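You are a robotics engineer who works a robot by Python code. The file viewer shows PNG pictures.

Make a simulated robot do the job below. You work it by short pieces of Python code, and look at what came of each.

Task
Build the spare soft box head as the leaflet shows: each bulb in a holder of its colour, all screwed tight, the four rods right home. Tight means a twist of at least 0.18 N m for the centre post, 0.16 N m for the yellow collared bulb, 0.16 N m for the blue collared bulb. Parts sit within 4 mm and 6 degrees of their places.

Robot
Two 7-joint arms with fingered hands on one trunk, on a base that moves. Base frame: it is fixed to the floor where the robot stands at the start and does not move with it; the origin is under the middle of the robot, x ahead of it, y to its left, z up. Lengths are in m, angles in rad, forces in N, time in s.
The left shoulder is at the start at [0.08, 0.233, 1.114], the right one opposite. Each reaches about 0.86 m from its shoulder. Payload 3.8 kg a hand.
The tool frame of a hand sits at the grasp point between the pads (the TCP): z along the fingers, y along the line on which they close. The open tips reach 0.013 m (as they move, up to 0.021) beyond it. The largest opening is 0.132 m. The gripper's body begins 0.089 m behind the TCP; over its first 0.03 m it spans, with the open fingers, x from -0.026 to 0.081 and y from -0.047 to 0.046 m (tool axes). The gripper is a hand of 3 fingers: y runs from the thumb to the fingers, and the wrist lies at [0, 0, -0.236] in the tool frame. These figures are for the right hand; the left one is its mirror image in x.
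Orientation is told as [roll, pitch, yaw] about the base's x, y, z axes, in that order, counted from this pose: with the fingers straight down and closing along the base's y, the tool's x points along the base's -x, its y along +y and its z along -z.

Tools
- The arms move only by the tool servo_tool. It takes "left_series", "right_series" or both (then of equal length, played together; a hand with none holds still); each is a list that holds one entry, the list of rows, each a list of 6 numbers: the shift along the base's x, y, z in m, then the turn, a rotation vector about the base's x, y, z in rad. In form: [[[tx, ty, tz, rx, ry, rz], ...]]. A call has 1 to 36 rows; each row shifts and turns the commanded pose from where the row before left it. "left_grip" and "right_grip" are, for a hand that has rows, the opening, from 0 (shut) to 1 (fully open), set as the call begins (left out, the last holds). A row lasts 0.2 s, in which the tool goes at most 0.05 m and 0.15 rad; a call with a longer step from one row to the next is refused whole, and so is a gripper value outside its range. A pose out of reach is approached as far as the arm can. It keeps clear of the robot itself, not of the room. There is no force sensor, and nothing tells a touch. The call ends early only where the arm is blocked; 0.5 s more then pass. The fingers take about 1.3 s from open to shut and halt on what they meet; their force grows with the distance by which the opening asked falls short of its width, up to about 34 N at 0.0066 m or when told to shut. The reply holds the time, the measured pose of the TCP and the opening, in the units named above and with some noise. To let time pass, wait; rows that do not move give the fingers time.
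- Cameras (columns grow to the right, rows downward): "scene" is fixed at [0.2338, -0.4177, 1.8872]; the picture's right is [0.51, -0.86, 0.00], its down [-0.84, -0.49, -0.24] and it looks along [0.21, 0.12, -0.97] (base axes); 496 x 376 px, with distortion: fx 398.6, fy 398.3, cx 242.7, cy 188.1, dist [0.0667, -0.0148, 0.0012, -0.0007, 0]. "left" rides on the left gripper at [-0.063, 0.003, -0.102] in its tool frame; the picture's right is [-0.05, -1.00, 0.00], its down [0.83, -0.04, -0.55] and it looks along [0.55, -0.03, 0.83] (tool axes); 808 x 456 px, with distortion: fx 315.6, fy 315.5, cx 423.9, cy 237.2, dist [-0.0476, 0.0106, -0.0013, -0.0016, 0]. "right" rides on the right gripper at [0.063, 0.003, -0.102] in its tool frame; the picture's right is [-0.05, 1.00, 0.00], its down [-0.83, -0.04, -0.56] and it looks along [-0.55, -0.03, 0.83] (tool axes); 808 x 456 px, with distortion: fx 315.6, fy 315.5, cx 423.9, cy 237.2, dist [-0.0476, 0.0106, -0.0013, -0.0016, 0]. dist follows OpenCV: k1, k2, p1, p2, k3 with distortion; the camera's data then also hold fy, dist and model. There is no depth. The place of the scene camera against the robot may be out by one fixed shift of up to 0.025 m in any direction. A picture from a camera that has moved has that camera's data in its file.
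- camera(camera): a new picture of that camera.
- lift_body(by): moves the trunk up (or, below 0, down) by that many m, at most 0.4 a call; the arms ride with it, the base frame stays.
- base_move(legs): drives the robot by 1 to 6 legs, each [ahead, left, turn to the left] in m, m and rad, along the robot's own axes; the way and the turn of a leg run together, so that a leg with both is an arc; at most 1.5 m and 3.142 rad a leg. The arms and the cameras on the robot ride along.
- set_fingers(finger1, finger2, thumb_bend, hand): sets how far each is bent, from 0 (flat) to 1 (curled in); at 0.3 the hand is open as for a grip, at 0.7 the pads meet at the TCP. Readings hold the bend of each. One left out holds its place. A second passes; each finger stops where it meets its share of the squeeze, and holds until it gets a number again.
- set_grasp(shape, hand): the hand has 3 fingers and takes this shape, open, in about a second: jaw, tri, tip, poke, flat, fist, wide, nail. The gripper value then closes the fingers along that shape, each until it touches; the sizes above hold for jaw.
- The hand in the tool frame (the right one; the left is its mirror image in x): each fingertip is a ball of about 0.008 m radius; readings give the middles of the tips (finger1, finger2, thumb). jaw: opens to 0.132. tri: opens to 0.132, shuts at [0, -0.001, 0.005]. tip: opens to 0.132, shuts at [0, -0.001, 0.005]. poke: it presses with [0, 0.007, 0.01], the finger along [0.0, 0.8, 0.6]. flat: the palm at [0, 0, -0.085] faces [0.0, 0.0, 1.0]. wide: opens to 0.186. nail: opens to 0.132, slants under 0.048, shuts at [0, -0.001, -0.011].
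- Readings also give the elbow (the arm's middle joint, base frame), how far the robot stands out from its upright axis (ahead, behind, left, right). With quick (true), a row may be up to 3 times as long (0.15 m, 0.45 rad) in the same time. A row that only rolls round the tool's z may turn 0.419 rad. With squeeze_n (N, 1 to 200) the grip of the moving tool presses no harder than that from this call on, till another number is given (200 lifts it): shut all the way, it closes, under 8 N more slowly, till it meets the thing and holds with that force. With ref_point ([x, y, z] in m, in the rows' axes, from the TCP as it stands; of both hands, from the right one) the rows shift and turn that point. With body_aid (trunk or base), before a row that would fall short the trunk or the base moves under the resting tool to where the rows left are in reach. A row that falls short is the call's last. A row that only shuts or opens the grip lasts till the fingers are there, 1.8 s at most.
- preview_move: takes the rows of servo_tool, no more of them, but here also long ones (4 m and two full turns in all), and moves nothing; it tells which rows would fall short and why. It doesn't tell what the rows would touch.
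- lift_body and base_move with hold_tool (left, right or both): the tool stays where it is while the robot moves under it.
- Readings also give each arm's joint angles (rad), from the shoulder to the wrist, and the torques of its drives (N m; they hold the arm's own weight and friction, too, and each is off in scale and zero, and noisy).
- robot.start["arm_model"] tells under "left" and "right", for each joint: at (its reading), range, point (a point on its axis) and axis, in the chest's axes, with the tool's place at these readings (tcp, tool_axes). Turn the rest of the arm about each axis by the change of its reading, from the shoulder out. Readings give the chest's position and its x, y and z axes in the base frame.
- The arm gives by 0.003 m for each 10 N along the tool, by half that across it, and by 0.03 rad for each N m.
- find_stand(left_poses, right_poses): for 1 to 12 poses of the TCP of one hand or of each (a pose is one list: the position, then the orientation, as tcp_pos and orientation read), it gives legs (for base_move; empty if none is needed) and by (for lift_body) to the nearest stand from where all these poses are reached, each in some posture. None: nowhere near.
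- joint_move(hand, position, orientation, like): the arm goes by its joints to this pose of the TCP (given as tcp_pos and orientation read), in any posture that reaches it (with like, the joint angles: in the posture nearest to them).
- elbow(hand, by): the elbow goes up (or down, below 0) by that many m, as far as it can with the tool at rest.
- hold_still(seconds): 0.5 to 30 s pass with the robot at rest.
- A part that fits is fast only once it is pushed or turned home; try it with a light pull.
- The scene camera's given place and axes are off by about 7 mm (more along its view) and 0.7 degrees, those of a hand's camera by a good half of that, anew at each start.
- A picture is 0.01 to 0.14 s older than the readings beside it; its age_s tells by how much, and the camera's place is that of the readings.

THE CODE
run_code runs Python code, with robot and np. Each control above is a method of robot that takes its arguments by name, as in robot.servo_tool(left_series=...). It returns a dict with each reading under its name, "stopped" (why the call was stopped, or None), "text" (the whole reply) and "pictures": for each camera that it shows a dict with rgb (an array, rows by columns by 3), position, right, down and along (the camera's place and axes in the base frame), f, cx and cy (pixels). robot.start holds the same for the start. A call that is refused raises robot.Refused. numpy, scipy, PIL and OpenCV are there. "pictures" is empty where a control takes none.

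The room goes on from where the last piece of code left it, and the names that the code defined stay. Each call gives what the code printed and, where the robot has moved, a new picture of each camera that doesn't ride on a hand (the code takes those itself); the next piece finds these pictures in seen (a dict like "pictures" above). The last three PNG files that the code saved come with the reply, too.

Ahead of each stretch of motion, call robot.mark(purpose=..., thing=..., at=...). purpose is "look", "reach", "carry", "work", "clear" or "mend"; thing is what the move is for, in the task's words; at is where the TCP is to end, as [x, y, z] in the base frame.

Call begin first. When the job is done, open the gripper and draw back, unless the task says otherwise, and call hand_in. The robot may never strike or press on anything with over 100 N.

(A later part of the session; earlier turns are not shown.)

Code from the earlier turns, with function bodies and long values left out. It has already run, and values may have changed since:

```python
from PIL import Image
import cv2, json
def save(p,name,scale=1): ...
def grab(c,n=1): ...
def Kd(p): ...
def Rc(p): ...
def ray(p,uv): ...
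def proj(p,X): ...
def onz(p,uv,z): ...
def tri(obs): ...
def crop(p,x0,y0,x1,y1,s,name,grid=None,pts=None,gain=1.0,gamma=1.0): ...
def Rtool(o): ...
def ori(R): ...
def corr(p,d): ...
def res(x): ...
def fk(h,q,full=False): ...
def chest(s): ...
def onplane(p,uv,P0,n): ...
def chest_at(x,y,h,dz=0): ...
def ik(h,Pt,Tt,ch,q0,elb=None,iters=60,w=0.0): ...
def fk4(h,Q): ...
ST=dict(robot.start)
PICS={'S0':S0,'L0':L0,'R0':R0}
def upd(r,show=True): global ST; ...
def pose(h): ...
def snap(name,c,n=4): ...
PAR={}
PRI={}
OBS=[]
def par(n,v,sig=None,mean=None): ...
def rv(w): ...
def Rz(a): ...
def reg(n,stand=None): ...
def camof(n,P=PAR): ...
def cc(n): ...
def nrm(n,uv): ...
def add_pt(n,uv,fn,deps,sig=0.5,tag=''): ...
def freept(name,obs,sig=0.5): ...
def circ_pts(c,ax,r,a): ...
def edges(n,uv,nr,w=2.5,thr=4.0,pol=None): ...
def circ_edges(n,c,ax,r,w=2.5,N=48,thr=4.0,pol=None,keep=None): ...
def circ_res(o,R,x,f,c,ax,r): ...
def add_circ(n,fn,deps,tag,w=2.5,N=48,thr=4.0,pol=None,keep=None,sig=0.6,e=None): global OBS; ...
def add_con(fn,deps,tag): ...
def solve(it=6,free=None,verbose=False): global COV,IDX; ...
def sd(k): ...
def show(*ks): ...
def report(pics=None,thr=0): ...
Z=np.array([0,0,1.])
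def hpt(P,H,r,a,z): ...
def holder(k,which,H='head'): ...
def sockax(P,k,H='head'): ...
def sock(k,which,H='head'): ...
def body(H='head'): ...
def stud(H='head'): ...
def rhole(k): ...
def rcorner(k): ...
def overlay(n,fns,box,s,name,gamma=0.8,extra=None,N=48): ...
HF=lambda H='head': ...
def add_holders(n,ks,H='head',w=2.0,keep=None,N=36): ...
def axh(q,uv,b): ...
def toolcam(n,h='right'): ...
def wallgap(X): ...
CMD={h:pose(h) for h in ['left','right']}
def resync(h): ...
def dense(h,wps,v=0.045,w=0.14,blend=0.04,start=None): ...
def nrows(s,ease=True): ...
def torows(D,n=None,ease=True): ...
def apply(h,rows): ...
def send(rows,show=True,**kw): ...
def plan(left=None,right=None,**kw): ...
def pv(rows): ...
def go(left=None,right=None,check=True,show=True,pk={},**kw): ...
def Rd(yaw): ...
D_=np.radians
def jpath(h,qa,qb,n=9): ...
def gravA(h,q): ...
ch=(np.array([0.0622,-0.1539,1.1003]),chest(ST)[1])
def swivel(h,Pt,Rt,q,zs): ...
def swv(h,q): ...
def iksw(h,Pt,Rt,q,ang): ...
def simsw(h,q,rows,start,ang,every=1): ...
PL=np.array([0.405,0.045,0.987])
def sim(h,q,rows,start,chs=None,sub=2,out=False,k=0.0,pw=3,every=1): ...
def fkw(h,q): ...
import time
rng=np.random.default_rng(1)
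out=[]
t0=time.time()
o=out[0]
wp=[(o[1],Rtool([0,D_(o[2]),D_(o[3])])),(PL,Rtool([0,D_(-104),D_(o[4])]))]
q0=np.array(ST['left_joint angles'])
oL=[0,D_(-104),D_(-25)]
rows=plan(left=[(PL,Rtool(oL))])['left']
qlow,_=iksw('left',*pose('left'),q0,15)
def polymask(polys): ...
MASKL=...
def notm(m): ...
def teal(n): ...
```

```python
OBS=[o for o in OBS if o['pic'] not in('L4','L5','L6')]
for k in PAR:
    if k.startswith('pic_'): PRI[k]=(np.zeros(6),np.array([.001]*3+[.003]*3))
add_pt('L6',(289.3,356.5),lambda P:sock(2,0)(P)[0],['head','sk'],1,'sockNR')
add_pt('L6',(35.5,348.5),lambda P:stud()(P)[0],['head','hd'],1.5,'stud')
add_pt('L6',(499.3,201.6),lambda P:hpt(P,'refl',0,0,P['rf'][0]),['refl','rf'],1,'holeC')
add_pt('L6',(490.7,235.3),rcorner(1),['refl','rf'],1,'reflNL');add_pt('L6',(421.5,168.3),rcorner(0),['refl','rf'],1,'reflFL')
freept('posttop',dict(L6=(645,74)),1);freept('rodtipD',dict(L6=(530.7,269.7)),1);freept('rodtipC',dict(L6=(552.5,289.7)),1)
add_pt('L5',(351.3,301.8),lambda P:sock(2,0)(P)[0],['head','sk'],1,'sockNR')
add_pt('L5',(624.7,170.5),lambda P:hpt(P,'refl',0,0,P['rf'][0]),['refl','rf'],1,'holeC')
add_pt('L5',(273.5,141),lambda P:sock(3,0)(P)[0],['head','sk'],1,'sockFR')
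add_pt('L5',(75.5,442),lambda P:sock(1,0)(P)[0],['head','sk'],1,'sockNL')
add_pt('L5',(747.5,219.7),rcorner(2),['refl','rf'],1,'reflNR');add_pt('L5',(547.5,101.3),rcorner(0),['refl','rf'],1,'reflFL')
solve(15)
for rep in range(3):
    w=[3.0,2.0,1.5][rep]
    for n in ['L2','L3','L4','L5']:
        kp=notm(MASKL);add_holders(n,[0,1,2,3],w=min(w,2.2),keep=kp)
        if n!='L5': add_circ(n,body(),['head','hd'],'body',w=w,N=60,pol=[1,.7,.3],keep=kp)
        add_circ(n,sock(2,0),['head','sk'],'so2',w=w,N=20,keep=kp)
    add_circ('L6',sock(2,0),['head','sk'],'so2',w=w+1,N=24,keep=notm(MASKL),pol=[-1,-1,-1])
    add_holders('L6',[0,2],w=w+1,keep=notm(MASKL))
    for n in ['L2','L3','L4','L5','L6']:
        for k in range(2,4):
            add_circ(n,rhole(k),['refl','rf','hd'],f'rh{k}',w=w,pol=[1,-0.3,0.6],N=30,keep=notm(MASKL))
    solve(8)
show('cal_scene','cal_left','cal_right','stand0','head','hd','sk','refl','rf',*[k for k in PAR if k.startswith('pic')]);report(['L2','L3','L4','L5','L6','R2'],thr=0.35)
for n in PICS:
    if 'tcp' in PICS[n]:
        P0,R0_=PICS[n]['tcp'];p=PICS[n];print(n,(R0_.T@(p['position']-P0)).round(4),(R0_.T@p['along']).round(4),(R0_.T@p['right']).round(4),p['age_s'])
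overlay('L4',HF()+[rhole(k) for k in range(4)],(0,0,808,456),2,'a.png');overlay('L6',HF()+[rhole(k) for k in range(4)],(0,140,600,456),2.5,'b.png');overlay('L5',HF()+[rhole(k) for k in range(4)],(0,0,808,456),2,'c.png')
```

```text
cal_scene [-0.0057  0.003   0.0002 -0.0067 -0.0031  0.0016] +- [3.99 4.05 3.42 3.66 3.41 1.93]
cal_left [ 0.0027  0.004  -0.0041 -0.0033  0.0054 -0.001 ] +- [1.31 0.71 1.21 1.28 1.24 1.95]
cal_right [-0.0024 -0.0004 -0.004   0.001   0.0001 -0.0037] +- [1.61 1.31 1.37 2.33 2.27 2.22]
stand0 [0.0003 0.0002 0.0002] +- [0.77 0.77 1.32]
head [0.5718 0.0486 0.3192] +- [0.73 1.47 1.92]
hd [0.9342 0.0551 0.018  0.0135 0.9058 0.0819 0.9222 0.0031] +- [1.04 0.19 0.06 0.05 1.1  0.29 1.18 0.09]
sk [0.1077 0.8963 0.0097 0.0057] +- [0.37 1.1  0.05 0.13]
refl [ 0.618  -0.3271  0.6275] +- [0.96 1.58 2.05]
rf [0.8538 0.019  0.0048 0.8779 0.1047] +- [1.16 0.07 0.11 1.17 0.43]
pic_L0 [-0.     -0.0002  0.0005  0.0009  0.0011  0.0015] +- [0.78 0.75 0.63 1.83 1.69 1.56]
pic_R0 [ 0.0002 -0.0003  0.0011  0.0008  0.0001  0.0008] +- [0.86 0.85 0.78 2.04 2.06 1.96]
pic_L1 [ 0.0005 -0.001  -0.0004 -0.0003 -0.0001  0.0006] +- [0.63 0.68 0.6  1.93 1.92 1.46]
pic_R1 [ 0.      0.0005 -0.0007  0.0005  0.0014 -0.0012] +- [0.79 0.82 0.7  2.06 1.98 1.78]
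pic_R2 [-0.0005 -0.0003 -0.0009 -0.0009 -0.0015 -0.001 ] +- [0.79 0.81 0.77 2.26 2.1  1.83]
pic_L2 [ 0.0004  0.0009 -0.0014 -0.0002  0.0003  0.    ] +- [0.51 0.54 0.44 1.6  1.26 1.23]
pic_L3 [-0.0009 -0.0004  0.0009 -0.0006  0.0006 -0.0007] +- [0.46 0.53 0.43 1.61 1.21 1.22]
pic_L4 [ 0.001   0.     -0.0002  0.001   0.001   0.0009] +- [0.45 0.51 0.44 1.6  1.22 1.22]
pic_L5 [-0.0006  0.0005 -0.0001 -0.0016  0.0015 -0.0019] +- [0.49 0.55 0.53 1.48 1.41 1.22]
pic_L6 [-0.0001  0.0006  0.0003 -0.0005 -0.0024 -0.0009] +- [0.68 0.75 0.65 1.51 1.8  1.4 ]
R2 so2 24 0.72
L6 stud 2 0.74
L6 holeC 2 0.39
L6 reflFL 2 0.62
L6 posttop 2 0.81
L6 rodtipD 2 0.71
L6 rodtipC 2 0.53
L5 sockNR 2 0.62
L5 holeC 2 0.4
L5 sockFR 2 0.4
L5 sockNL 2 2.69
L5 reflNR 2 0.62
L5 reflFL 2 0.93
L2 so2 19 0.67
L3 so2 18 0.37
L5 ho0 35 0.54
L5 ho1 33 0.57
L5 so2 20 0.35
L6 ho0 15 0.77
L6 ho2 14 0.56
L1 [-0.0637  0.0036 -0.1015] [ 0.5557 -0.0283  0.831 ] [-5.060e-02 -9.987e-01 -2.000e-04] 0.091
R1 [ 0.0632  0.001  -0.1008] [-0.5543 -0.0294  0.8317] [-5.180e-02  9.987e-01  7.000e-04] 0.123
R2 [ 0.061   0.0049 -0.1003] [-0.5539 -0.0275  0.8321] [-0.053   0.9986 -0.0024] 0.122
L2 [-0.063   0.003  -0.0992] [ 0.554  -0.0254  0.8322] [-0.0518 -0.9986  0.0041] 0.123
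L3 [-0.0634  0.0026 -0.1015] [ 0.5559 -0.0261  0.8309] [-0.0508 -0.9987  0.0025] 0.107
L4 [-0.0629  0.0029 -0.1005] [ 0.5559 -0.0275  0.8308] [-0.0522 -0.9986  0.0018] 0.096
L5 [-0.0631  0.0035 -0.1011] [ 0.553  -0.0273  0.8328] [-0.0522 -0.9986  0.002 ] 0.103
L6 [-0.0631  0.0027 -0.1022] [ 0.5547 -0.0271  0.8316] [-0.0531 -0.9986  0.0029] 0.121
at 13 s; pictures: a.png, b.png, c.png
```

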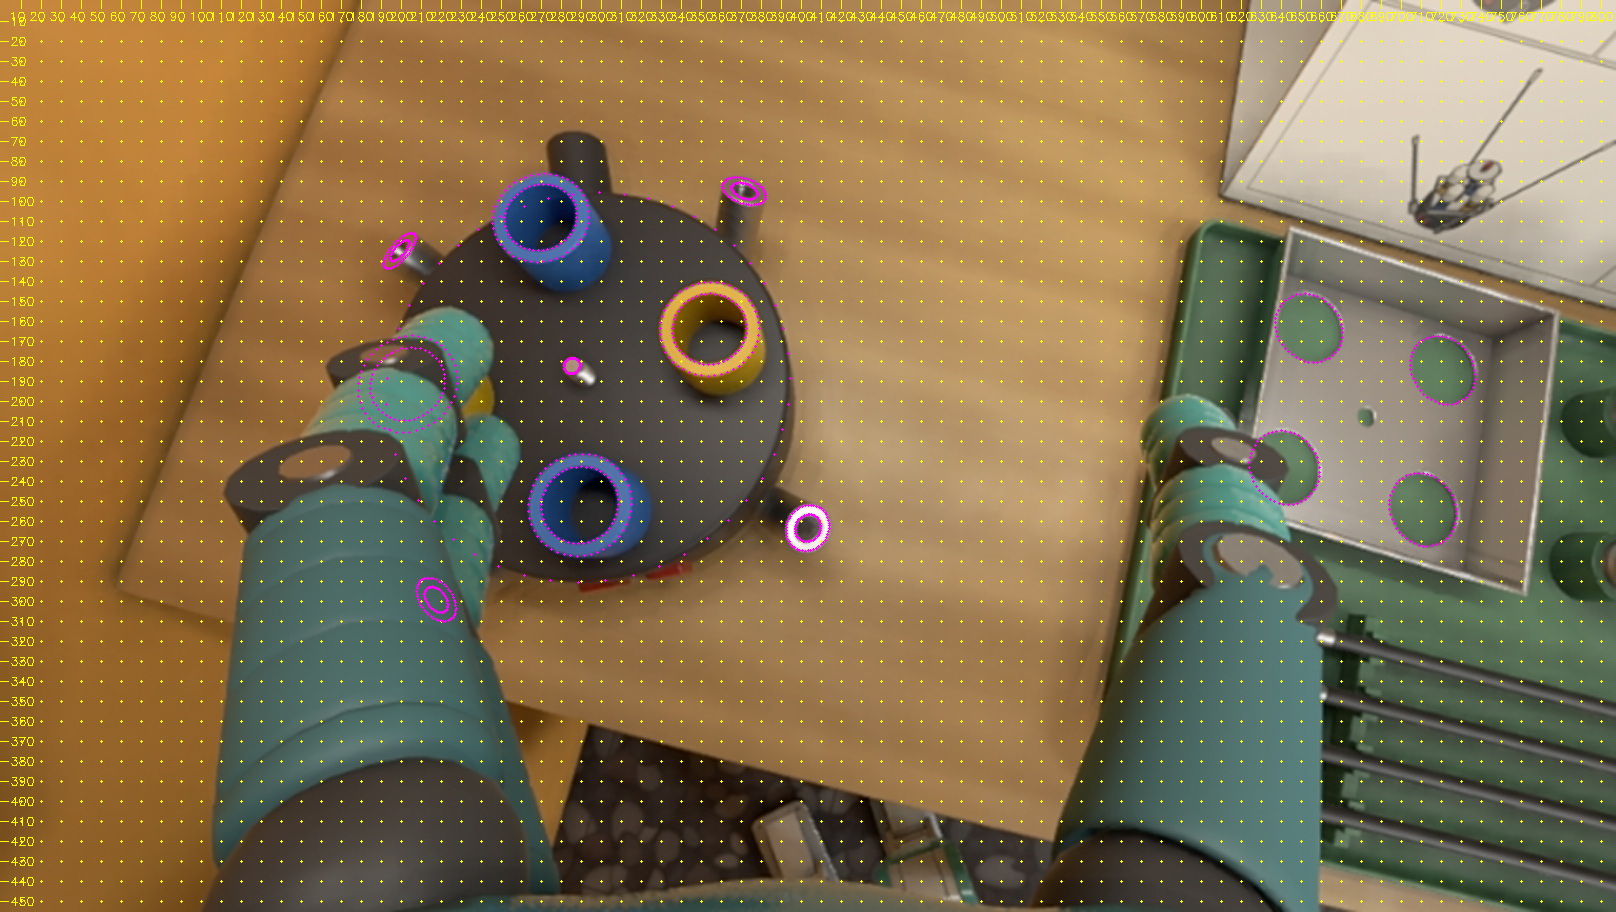

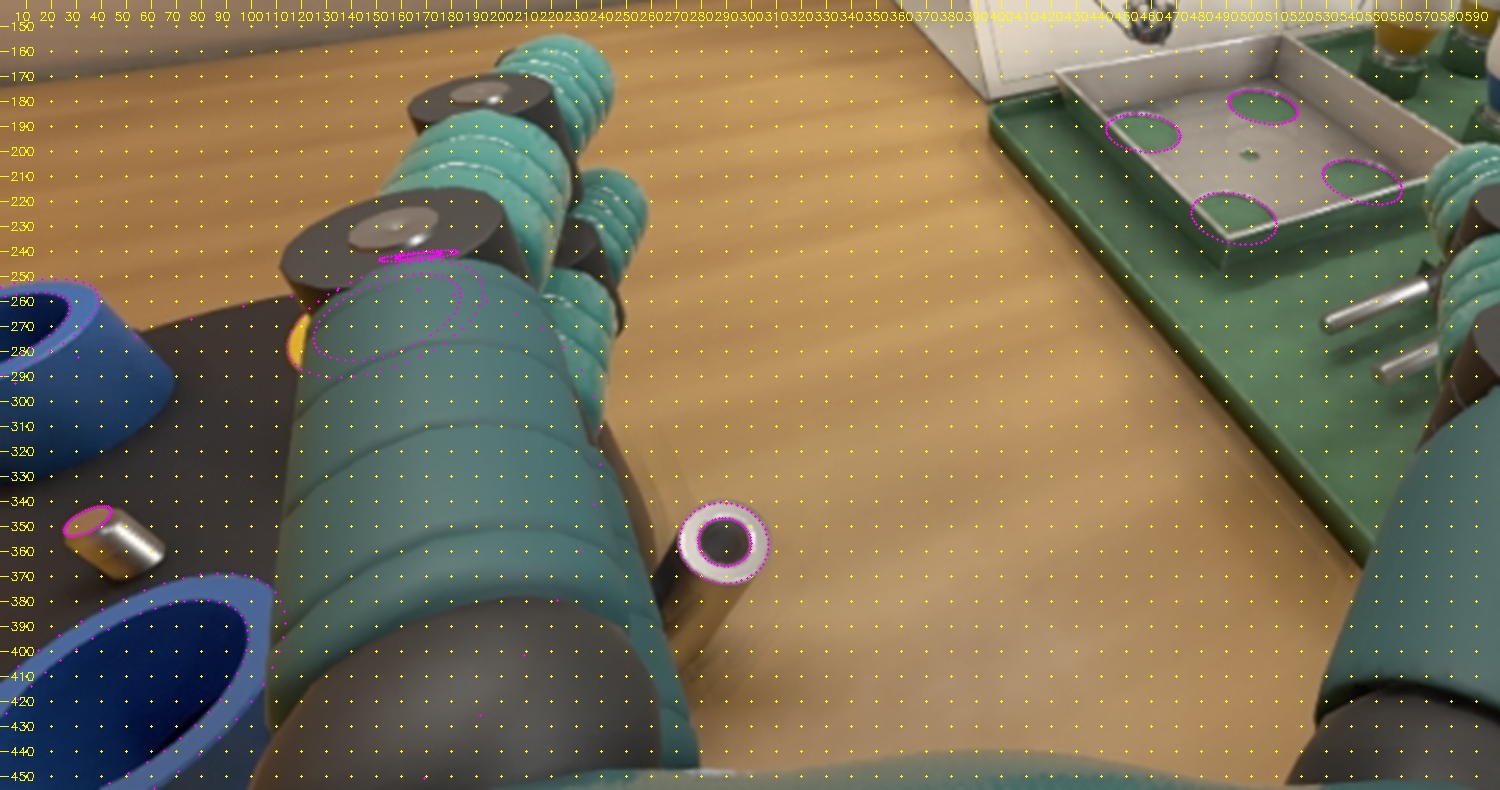

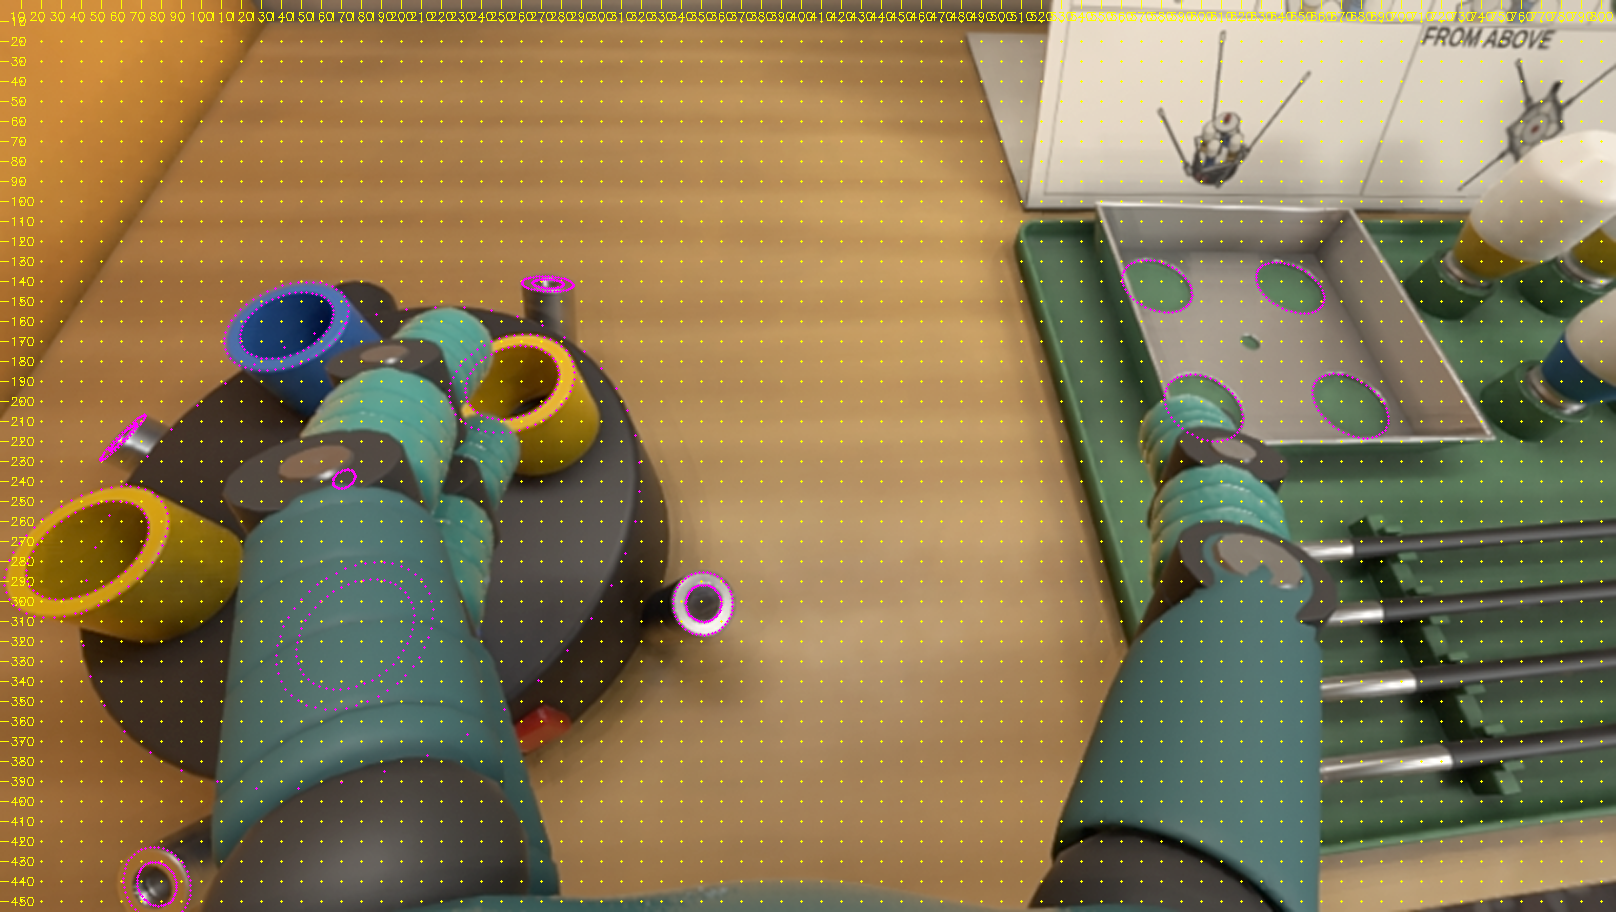

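```python
robot.mark(purpose='clear',thing='soft box head',at=PL.tolist())
r=upd(robot.elbow(hand='left',by=-0.06),False);print(wallgap(ST['left_elbow']),swv('left',ST['left_joint angles']))
resync('right')
rf=PAR['refl'];yawR=rf[2]-np.pi/4
robot.mark(purpose='reach',thing='reflector',at=[rf[0],rf[1],0.869])
go(left=[(PL,Rtool(oL))],right=[([rf[0],rf[1],0.925],Rd(yawR))],right_grip=0.95)
print(wallgap(ST['left_elbow']),swv('left',ST['left_joint angles']),swv('right',ST['right_joint angles']),ST['right_fingertips'])
def reg2(n):
    reg(n)
    if PICS[n]['cam']!='scene': PRI['pic_'+n]=(np.zeros(6),np.array([.0008]*3+[.0018]*3))
for k in PAR:
    if k.startswith('pic_'): PRI[k]=(np.zeros(6),np.array([.0008]*3+[.0018]*3))
def shot(n,c,k=3):
    snap(n,c,k)
    if c!='scene': PICS[n]['cmd']=CMD[c]
    reg2(n);return PICS[n]
shot('L7','left');shot('R3','right')
overlay('L7',HF(),(200,100,650,456),3.5,'a.png',gamma=1);overlay('R3',[rhole(k) for k in range(4)],(0,0,808,456),2,'b.png',gamma=1)
```

```text
0.157340095 26.713791805029366
preview 5 rows: every row is in reach
NOTE ["left joints allow a turn about the tool's z of: [1.745, -2.967]", "right joints allow a turn about the tool's z of: [0.698, -5.585]"]
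t15.3 left n=5 [0.4031 0.0422 0.9857] [-3.129, -1.327, 2.691] err mm [-1.9 -2.8 -1.3] mrad [-3.  2. -2.] w 0.132 elb [-0.0636, 0.2326, 0.8132] 
   q [0.438, 0.593, -0.41, 2.386, -2.435, 0.246, -1.672] tq [6.27, 1.33, 2.69, 3.33, -0.19, -0.7, -0.05] chest [0.0642, -0.1539, 1.0992]
t15.3 right n=5 [ 0.6187 -0.325   0.9255] [0.0, -0.001, -0.157] err mm [0.7 2.1 0.5] mrad [-0. -1.  1.] w 0.1731 elb [0.4136, -0.5099, 1.2734] 
   q [-0.054, 2.288, 0.211, 1.805, -0.977, 1.124, 2.555] tq [9.07, 7.02, 5.46, -2.07, -0.06, -0.02, 0.04] chest [0.0642, -0.1539, 1.0992]
0.11984789500000001 37.91484834928203 128.2094315719588 [[0.012, 0.0963, -0.0084], [-0.0119, 0.0952, -0.0096], [-0.0005, -0.0972, -0.0113]]
at 15 s; pictures: scene, a.png, b.png
```

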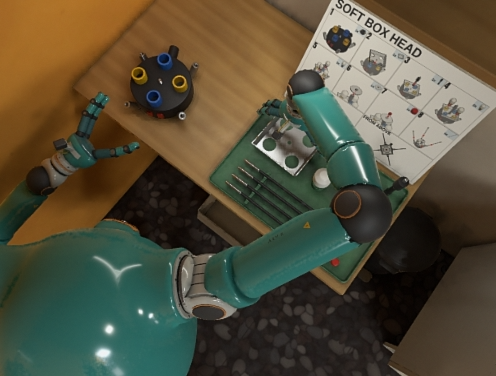

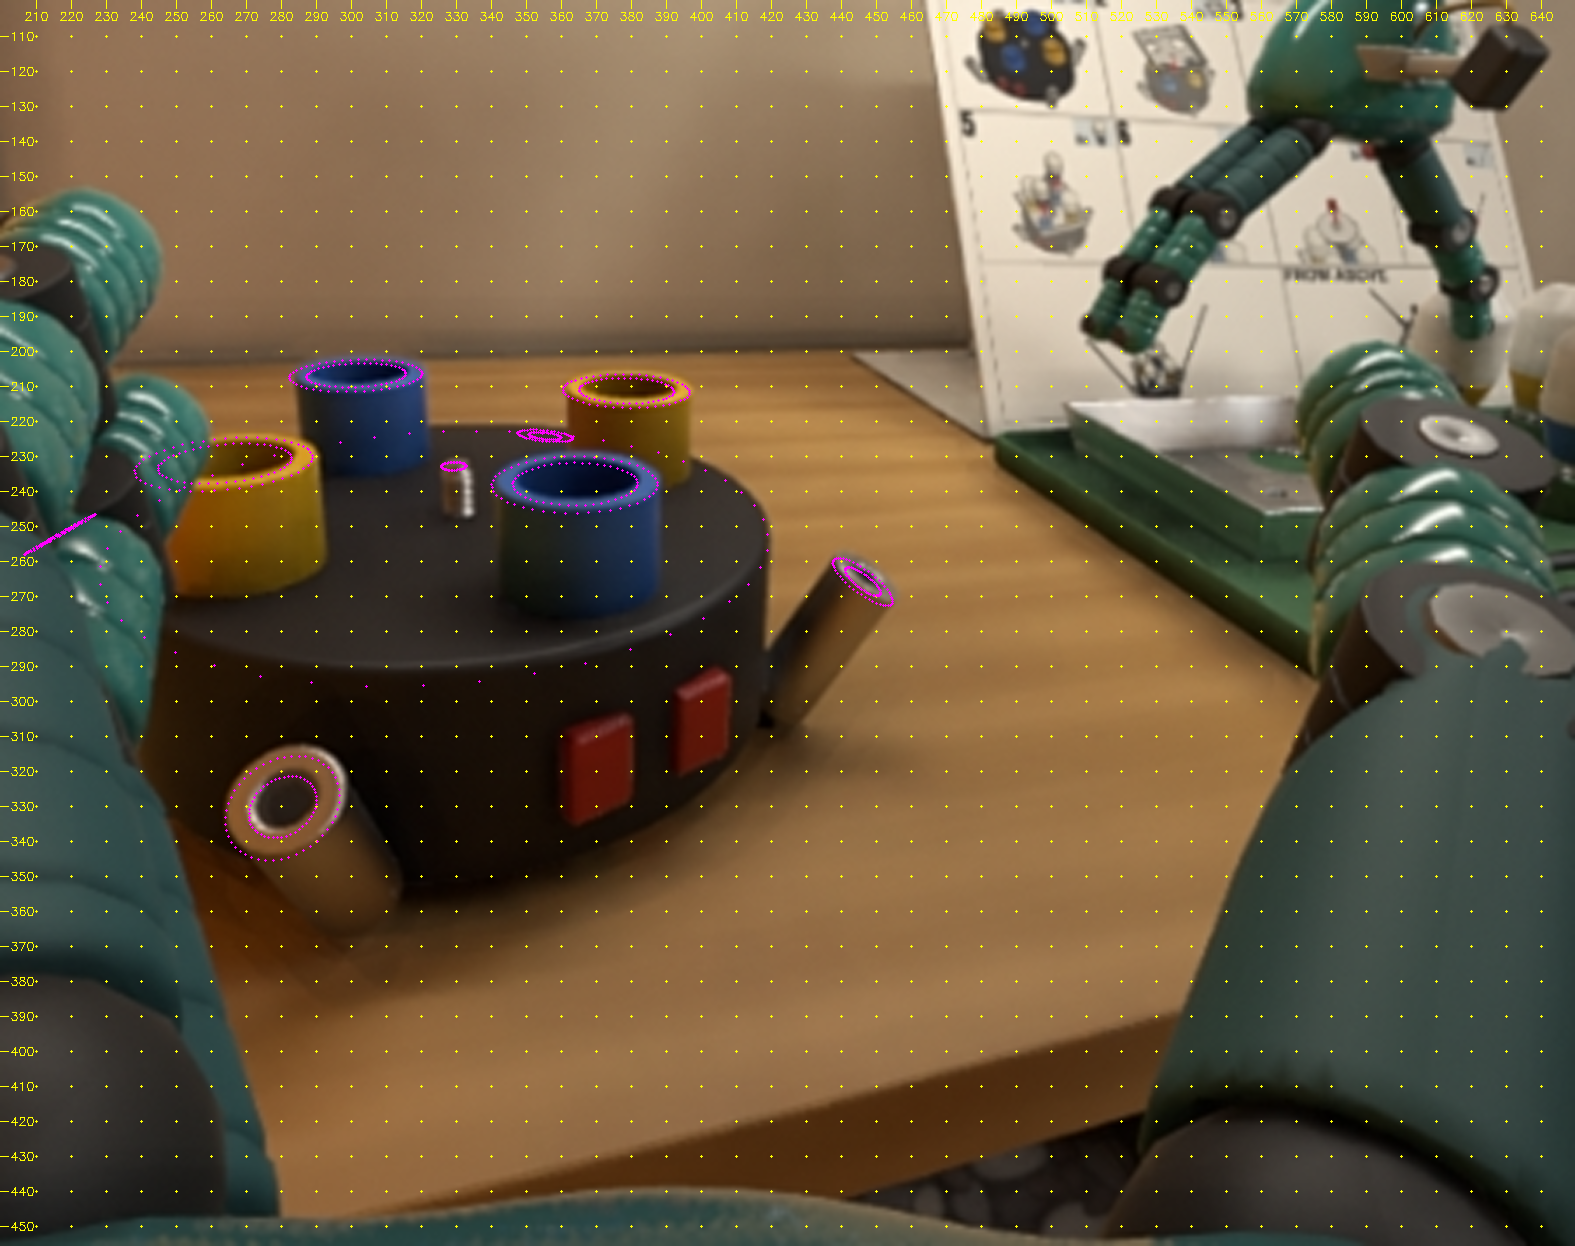

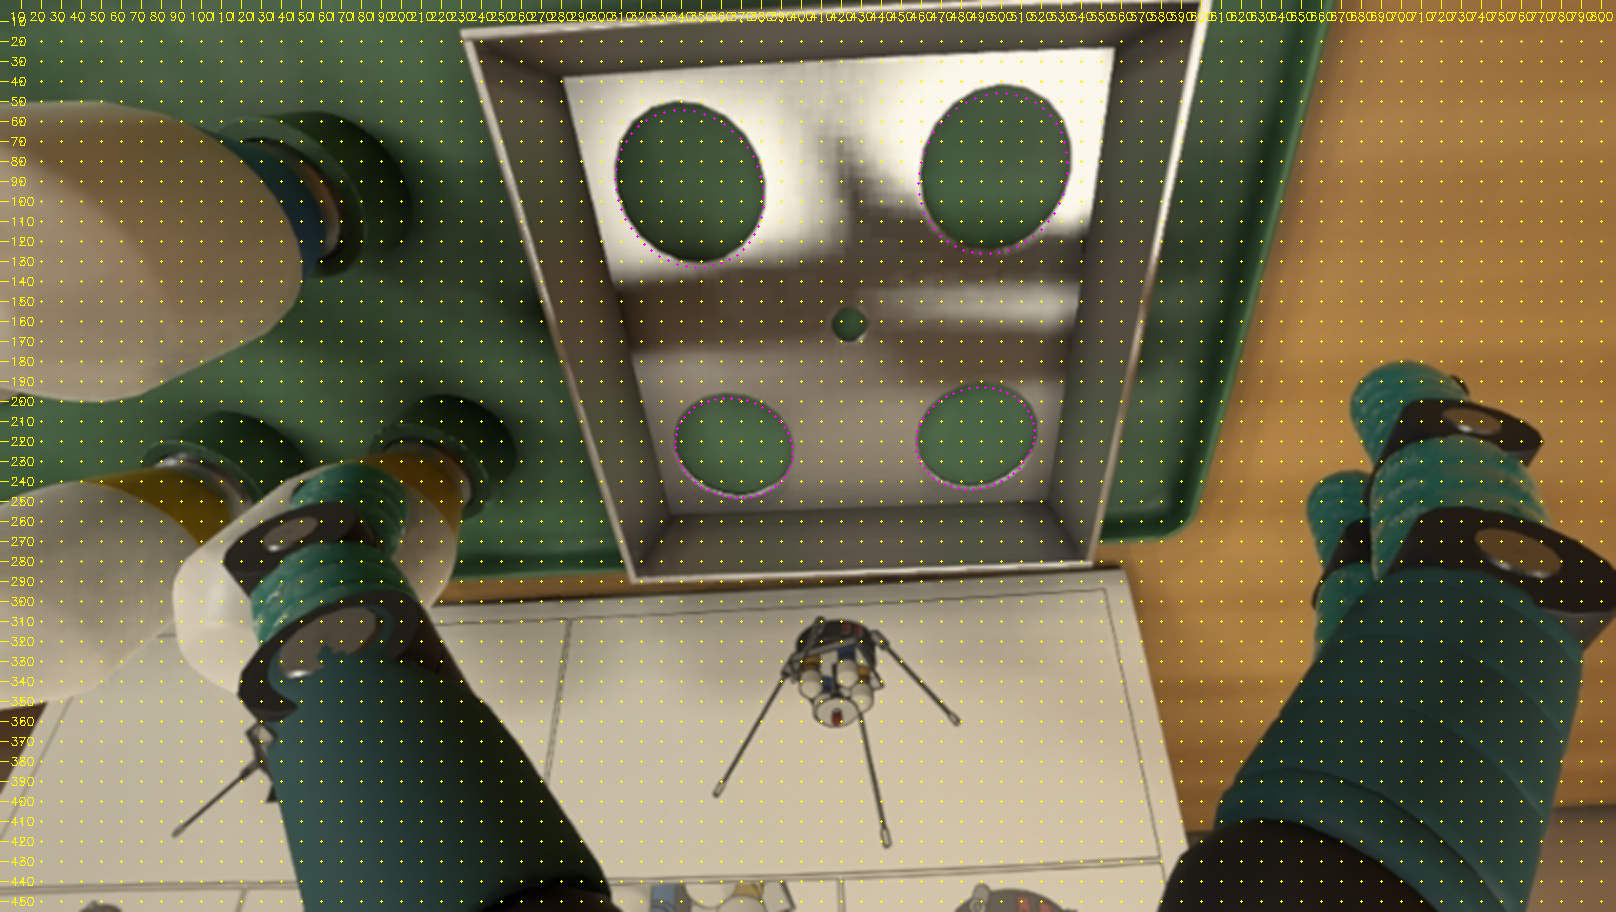

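```python
for rep in range(3):
    w=[4.5,2.5,1.5][rep]
    for k in range(4): add_circ('R3',rhole(k),['refl','rf','hd'],f'rh{k}',w=w,pol=[1,0,0.6],N=30)
    add_circ('R3',lambda P:(hpt(P,'refl',0,0,P['rf'][0]),Z,P['rf'][2]),['refl','rf'],'rc',w=w,pol=[1,-0.3,0.6],N=12)
    add_holders('L7',[0,1,2,3],w=min(w,2),keep=notm(MASKL))
    if rep==0:
        add_pt('L7',(329.8,232.3),lambda P:stud()(P)[0],['head','hd'],0.7,'stud');add_pt('L7',(281.6,328.6),lambda P:sock(1,0)(P)[0],['head','sk'],0.7,'sockNL');add_pt('L7',(446.3,264.6),lambda P:sock(2,0)(P)[0],['head','sk'],0.7,'sockNR')
    solve(8)
show('cal_left','cal_right','head','hd','sk','refl','rf','pic_R3','pic_L7');report(['R3','L7'],0.3)
q=cc('L7');c2=holder(2,0)(PAR)[0];d=q['position']-c2;d[2]=0;d/=np.linalg.norm(d)
print('holder foot z',onplane(q,(365,276),c2+0.018*d,d),'stud foot',onplane(q,(330.5,247.7),stud()(PAR)[0]+0.003*d,d))
c0=hpt(PAR,'head',0,0,0.9);print('body foot',onplane(q,(335,355.5),c0+0.082*d,d))
q=cc('R3');rf=PAR['refl'];print('floor corners',[ (Rz(-rf[2]+np.pi/4)@(onz(q,np.array(uv),PAR['rf'][0])-np.r_[rf[:2],0])).round(4) for uv in [(281,38),(557,23),(333,257),(522,249.5)]])
print('rim corners',[ (Rz(-rf[2]+np.pi/4)@(onz(q,np.array(uv),PAR['rf'][3])-np.r_[rf[:2],0])).round(4) for uv in [(229.5,14.5),(315.5,291.5),(545,283)]])
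hd=PAR['head'];yawR=rf[2]-np.pi/4;yawP=hd[2]+np.pi/4
rows=plan(right=[([rf[0],rf[1],0.869],Rd(yawR)),([rf[0],rf[1],0.99],None),([hd[0],hd[1],0.99],Rd(yawP)),([hd[0],hd[1],0.925],None)])
pv(rows);ch=(np.array([0.063,-0.154,1.1]),ch[1])
tr=sim('right',ST['right_joint angles'],rows['right'],CMD['right'],k=0.06,out=True,every=3)
```

```text
cal_left [ 0.0023  0.0039 -0.0046 -0.0037  0.0054 -0.0001] +- [1.11 0.53 1.   0.85 0.83 1.16]
cal_right [-0.0018 -0.     -0.0039  0.0007  0.0007 -0.0031] +- [1.19 0.89 0.92 1.6  1.57 1.4 ]
head [0.5716 0.0487 0.3182] +- [0.51 1.26 1.16]
hd [0.9353 0.0549 0.0179 0.0134 0.9069 0.0817 0.9231 0.0031] +- [0.69 0.13 0.04 0.03 0.72 0.2  0.81 0.08]
sk [0.1074 0.8974 0.0096 0.0057] +- [0.25 0.7  0.04 0.13]
refl [ 0.6174 -0.3261  0.6266] +- [0.64 1.11 1.35]
rf [0.8549 0.019  0.0049 0.8789 0.1045] +- [0.73 0.05 0.08 0.79 0.34]
pic_R3 [-0.0001  0.0004  0.0005 -0.0012 -0.0002 -0.0002] +- [0.58 0.59 0.62 1.51 1.49 1.27]
pic_L7 [-0.0002  0.     -0.0002 -0.0004 -0.0012  0.0004] +- [0.46 0.57 0.59 1.12 1.32 1.1 ]
L7 stud 2 0.38
L7 sockNL 2 0.51
L7 sockNR 2 0.39
L7 ho0 32 0.65
L7 ho3 36 0.39
holder foot z [0.50223833 0.0367016  0.91017785] stud foot [0.56876343 0.04962648 0.90892993]
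body foot [0.49064411 0.06377215 0.85385788]
floor corners [array([-0.0645, -0.0646,  0.8549]), array([-0.0646,  0.0647,  0.8549]), array([ 0.0652, -0.0662,  0.8549]), array([0.0649, 0.0639, 0.8549])]
rim corners [array([-0.0737, -0.0735,  0.8789]), array([ 0.0747, -0.074 ,  0.8789]), array([0.0744, 0.0737, 0.8789])]
preview 15 rows: right hand would fall short: row 9, 10, 11, 12, 13, 14 (row 9: joint 2 at its end (1 is at the shoulder); short by 0.007 m and 0.017 rad; another posture of the arm reaches the last pose; with body_aid the robot looks for a place from which the rows are in reach)
   [-0.12  2.3   0.21  1.82 -0.99  1.06  2.56] [ 0.419 -0.508  1.271] sw 131 gap 0.792 err 0.0
   [ 0.07  2.33  0.22  1.76 -0.9   1.27  2.52] [ 0.402 -0.508  1.292] sw 126 gap 0.795 err 0.0
   [-0.22  2.56  0.56  1.67 -0.79  1.22  2.28] [ 0.425 -0.424  1.309] sw 134 gap 0.708 err 0.0
   [-1.15  2.56  2.56  1.85 -1.71  2.    2.78] [ 0.49  -0.416  1.196] sw 68 gap 0.692 err 0.2159
   [-1.15  2.56  2.56  1.91  1.48 -2.   -0.75] [ 0.49  -0.416  1.196] sw 69 gap 0.692 err 0.2645
   [ 2.96  2.56 -2.56  2.51  2.86  2.    0.95] [ 0.305 -0.632  1.03 ] sw 76 gap 0.93 err 0.6265
at 15 s; pictures: scene
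```

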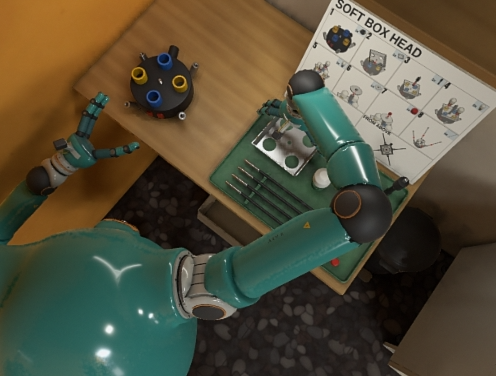

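```python
robot.mark(purpose='reach',thing='reflector',at=[rf[0],rf[1],0.869])
go(right=[([rf[0],rf[1]-0.0005,0.869],Rd(yawR),0.025)])
def grip(val,sq=None,h='right',n=1):
    kw={h+'_grip':val}
    if sq is not None: kw['squeeze_n']=sq
    r=send({h:np.zeros((n,6))},**kw);print('   tips',ST[h+'_fingertips'],ST[h+'_bend']);return r
grip(0.0,12)
shot('R4','right');shot('L8','left')
overlay('R4',[rhole(k) for k in range(4)],(0,0,808,456),2,'a.png',gamma=0.8);crop(PICS['L8'],480,120,680,290,7,'b.png')
```

```text
preview 4 rows: every row is in reach
NOTE ["right joints allow a turn about the tool's z of: [0.698, -5.585]"]
t16.5 right n=4 [ 0.6182 -0.3259  0.8671] [0.0, 0.0, -0.157] err mm [ 0.8  0.7 -1.9] mrad [ 0. -0.  2.] w 0.1731 elb [0.4328, -0.4937, 1.2651] 
   q [-0.25, 2.335, 0.241, 1.817, -0.988, 0.942, 2.559] tq [9.68, 5.36, 5.17, -1.92, -0.03, -0.03, 0.1] chest [0.0642, -0.1538, 1.0992]
NOTE ["right joints allow a turn about the tool's z of: [0.698, -5.585]"]
t18.0 right n=1 [ 0.6181 -0.3264  0.8676] [0.0, 0.0, -0.157] err mm [ 0.7  0.2 -1.4] mrad [ 0. -0.  2.] w 0.1535 elb [0.4328, -0.4937, 1.2651] 
   q [-0.246, 2.334, 0.239, 1.817, -0.99, 0.944, 2.559] tq [8.87, 5.83, 5.06, -2.2, 0.19, 0.02, 0.01] chest [0.0641, -0.1539, 1.0993]
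   tips [[0.0122, 0.0817, 0.0005], [-0.0123, 0.0812, 0.0011], [-0.0004, -0.0851, -0.0016]] [0.24, 0.24, 0.12]
at 18 s; pictures: scene, a.png, b.png
```

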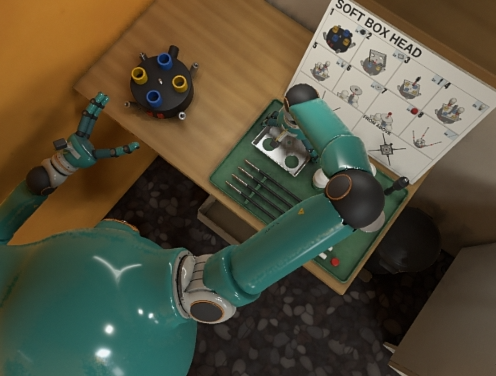

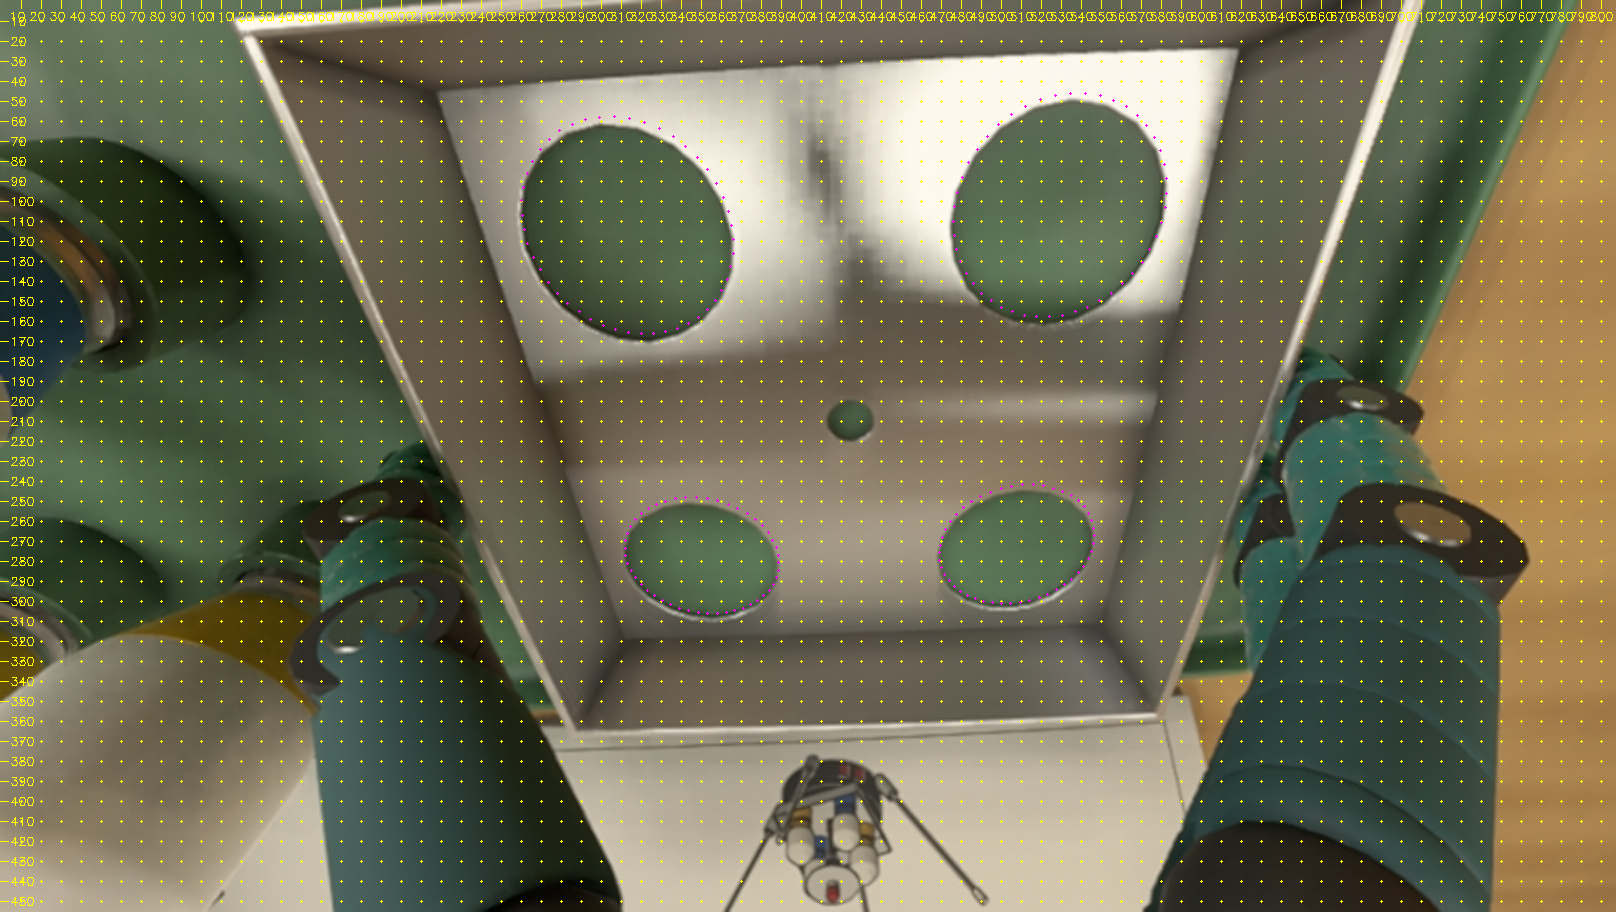

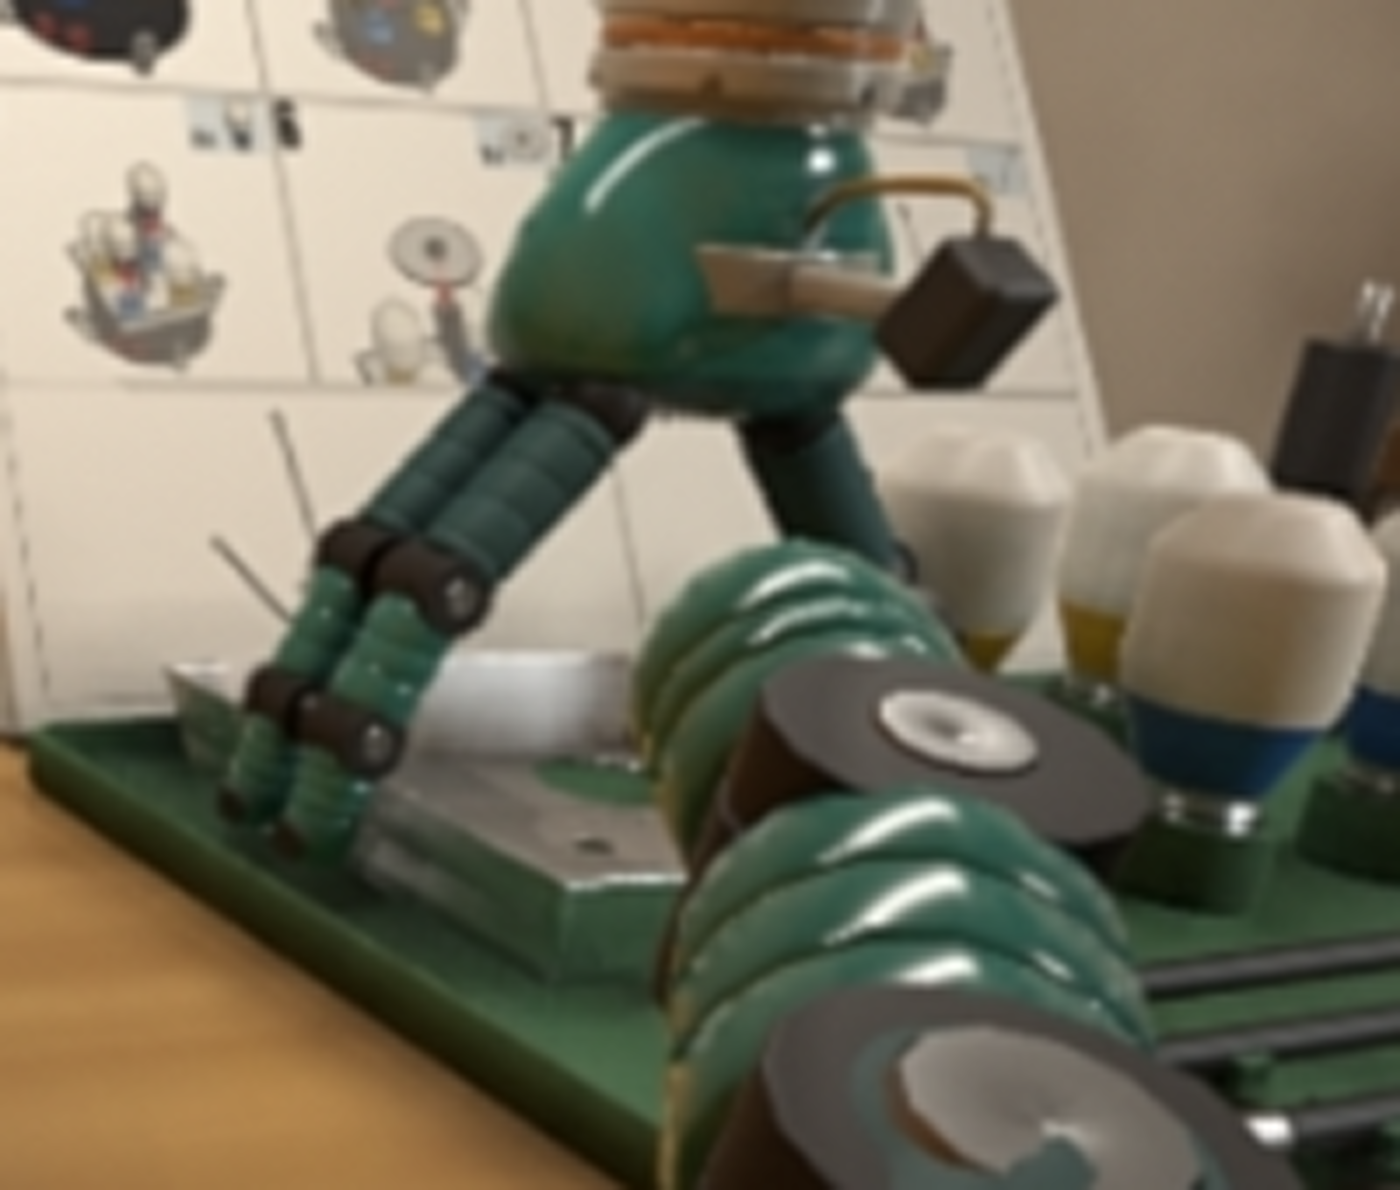

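```python
robot.mark(purpose='carry',thing='reflector',at=[hd[0],hd[1],0.923])
go(right=[([rf[0],rf[1],0.895],None,0.018),([0.595,-0.295,1.0],Rd(yawR+0.25),0.035)])
shot('R5','right')
a=np.hstack([PICS['R4']['rgb'],PICS['R5']['rgb']]);Image.fromarray(a).save('a.png')
q0=np.array(ST['right_joint angles']);print(ST['right_fingertips'])
def jpath2(h,qa,qb,n=9):
    for t in np.linspace(0,1,n):
        Pw,Tw=fkw(h,qa+t*(qb-qa));print('  ',round(t,2),Pw.round(3),'tilt',np.degrees(np.arccos(-Tw[2,2])).round(0),'yaw',np.degrees(ori(Tw)[2]).round(0))
for Pm,yw in [([0.585,-0.13,1.01],0.6),([0.572,0.049,1.0],yawP)]:
  for ang in [90,115]:
    qm,e=iksw('right',Pm,Rd(yw),np.array([2.0,1.2,-1.4,1.6,-1.4,1.5,2.2]),ang);print(qm.round(2),e,swv('right',qm));jpath2('right',q0,qm,7)
```

```text
preview 6 rows: every row is in reach
NOTE ["right joints allow a turn about the tool's z of: [0.698, -5.411]"]
t19.7 right n=6 [ 0.5963 -0.2932  0.9989] [0.002, -0.002, 0.094] err mm [ 1.3  1.8 -1.1] mrad [ 2. -2.  3.] w 0.1507 elb [0.3975, -0.5086, 1.2938] 
   q [0.101, 2.313, 0.286, 1.815, -0.916, 1.312, 2.393] tq [8.37, 7.66, 6.29, -2.76, 0.16, 0.0, -0.03] chest [0.0631, -0.1535, 1.101]
[[0.0118, 0.0794, 0.0017], [-0.0114, 0.079, 0.0022], [-0.0004, -0.0851, -0.0016]]
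[ 1.99  1.28 -1.18  1.74 -1.31  1.75  2.42] 1.0758221840103947e-13 90.00000000017855
   0.0 [ 0.596 -0.294  0.998] tilt 0.0 yaw 5.0
   0.17 [ 0.61  -0.333  1.007] tilt 6.0 yaw 0.0
   0.33 [ 0.615 -0.337  0.993] tilt 11.0 yaw -0.0
   0.5 [ 0.615 -0.304  0.976] tilt 15.0 yaw 5.0
   0.67 [ 0.61  -0.248  0.969] tilt 15.0 yaw 13.0
   0.83 [ 0.599 -0.185  0.98 ] tilt 11.0 yaw 24.0
code37:9: RuntimeWarning: invalid value encountered in arccos
  Pw,Tw=fkw(h,qa+t*(qb-qa));print('  ',round(t,2),Pw.round(3),'tilt',np.degrees(np.arccos(-Tw[2,2])).round(0),'yaw',np.degrees(ori(Tw)[2]).round(0))
   1.0 [ 0.585 -0.13   1.01 ] tilt nan yaw 34.0
[ 2.51  1.29 -1.92  1.74 -1.08  1.43  2.29] 7.98186746624925e-13 114.99999999911493
   0.0 [ 0.596 -0.294  0.998] tilt 0.0 yaw 5.0
   0.17 [ 0.613 -0.334  1.002] tilt 9.0 yaw -1.0
   0.33 [ 0.617 -0.325  0.979] tilt 17.0 yaw -1.0
   0.5 [ 0.612 -0.272  0.958] tilt 22.0 yaw 6.0
   0.67 [ 0.598 -0.204  0.955] tilt 22.0 yaw 17.0
   0.83 [ 0.584 -0.151  0.971] tilt 15.0 yaw 27.0
   1.0 [ 0.585 -0.13   1.01 ] tilt nan yaw 34.0
[ 2.1   0.73 -1.23  1.23 -1.42  1.75  1.95] 2.1160962109571833e-10 90.00000306922004
   0.0 [ 0.596 -0.294  0.998] tilt 0.0 yaw 5.0
   0.17 [ 0.634 -0.34   1.002] tilt 11.0 yaw 0.0
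   0.33 [ 0.656 -0.329  0.968] tilt 20.0 yaw 3.0
   0.5 [ 0.663 -0.256  0.934] tilt 26.0 yaw 13.0
   0.67 [ 0.649 -0.146  0.926] tilt 26.0 yaw 29.0
   0.83 [ 0.615 -0.037  0.95 ] tilt 18.0 yaw 47.0
   1.0 [0.572 0.049 1.   ] tilt nan yaw 63.0
[ 2.35  0.76 -1.71  1.23 -1.09  1.5   1.87] 2.4411724796764076e-11 114.99999996599232
   0.0 [ 0.596 -0.294  0.998] tilt 0.0 yaw 5.0
   0.17 [ 0.632 -0.336  0.996] tilt 14.0 yaw -1.0
   0.33 [ 0.649 -0.31   0.957] tilt 26.0 yaw 3.0
   0.5 [ 0.648 -0.22   0.925] tilt 33.0 yaw 15.0
   0.67 [ 0.624 -0.106  0.922] tilt 32.0 yaw 32.0
   0.83 [ 0.589 -0.011  0.946] tilt 21.0 yaw 49.0
   1.0 [0.572 0.049 1.   ] tilt nan yaw 63.0
at 20 s; pictures: scene, a.png
```

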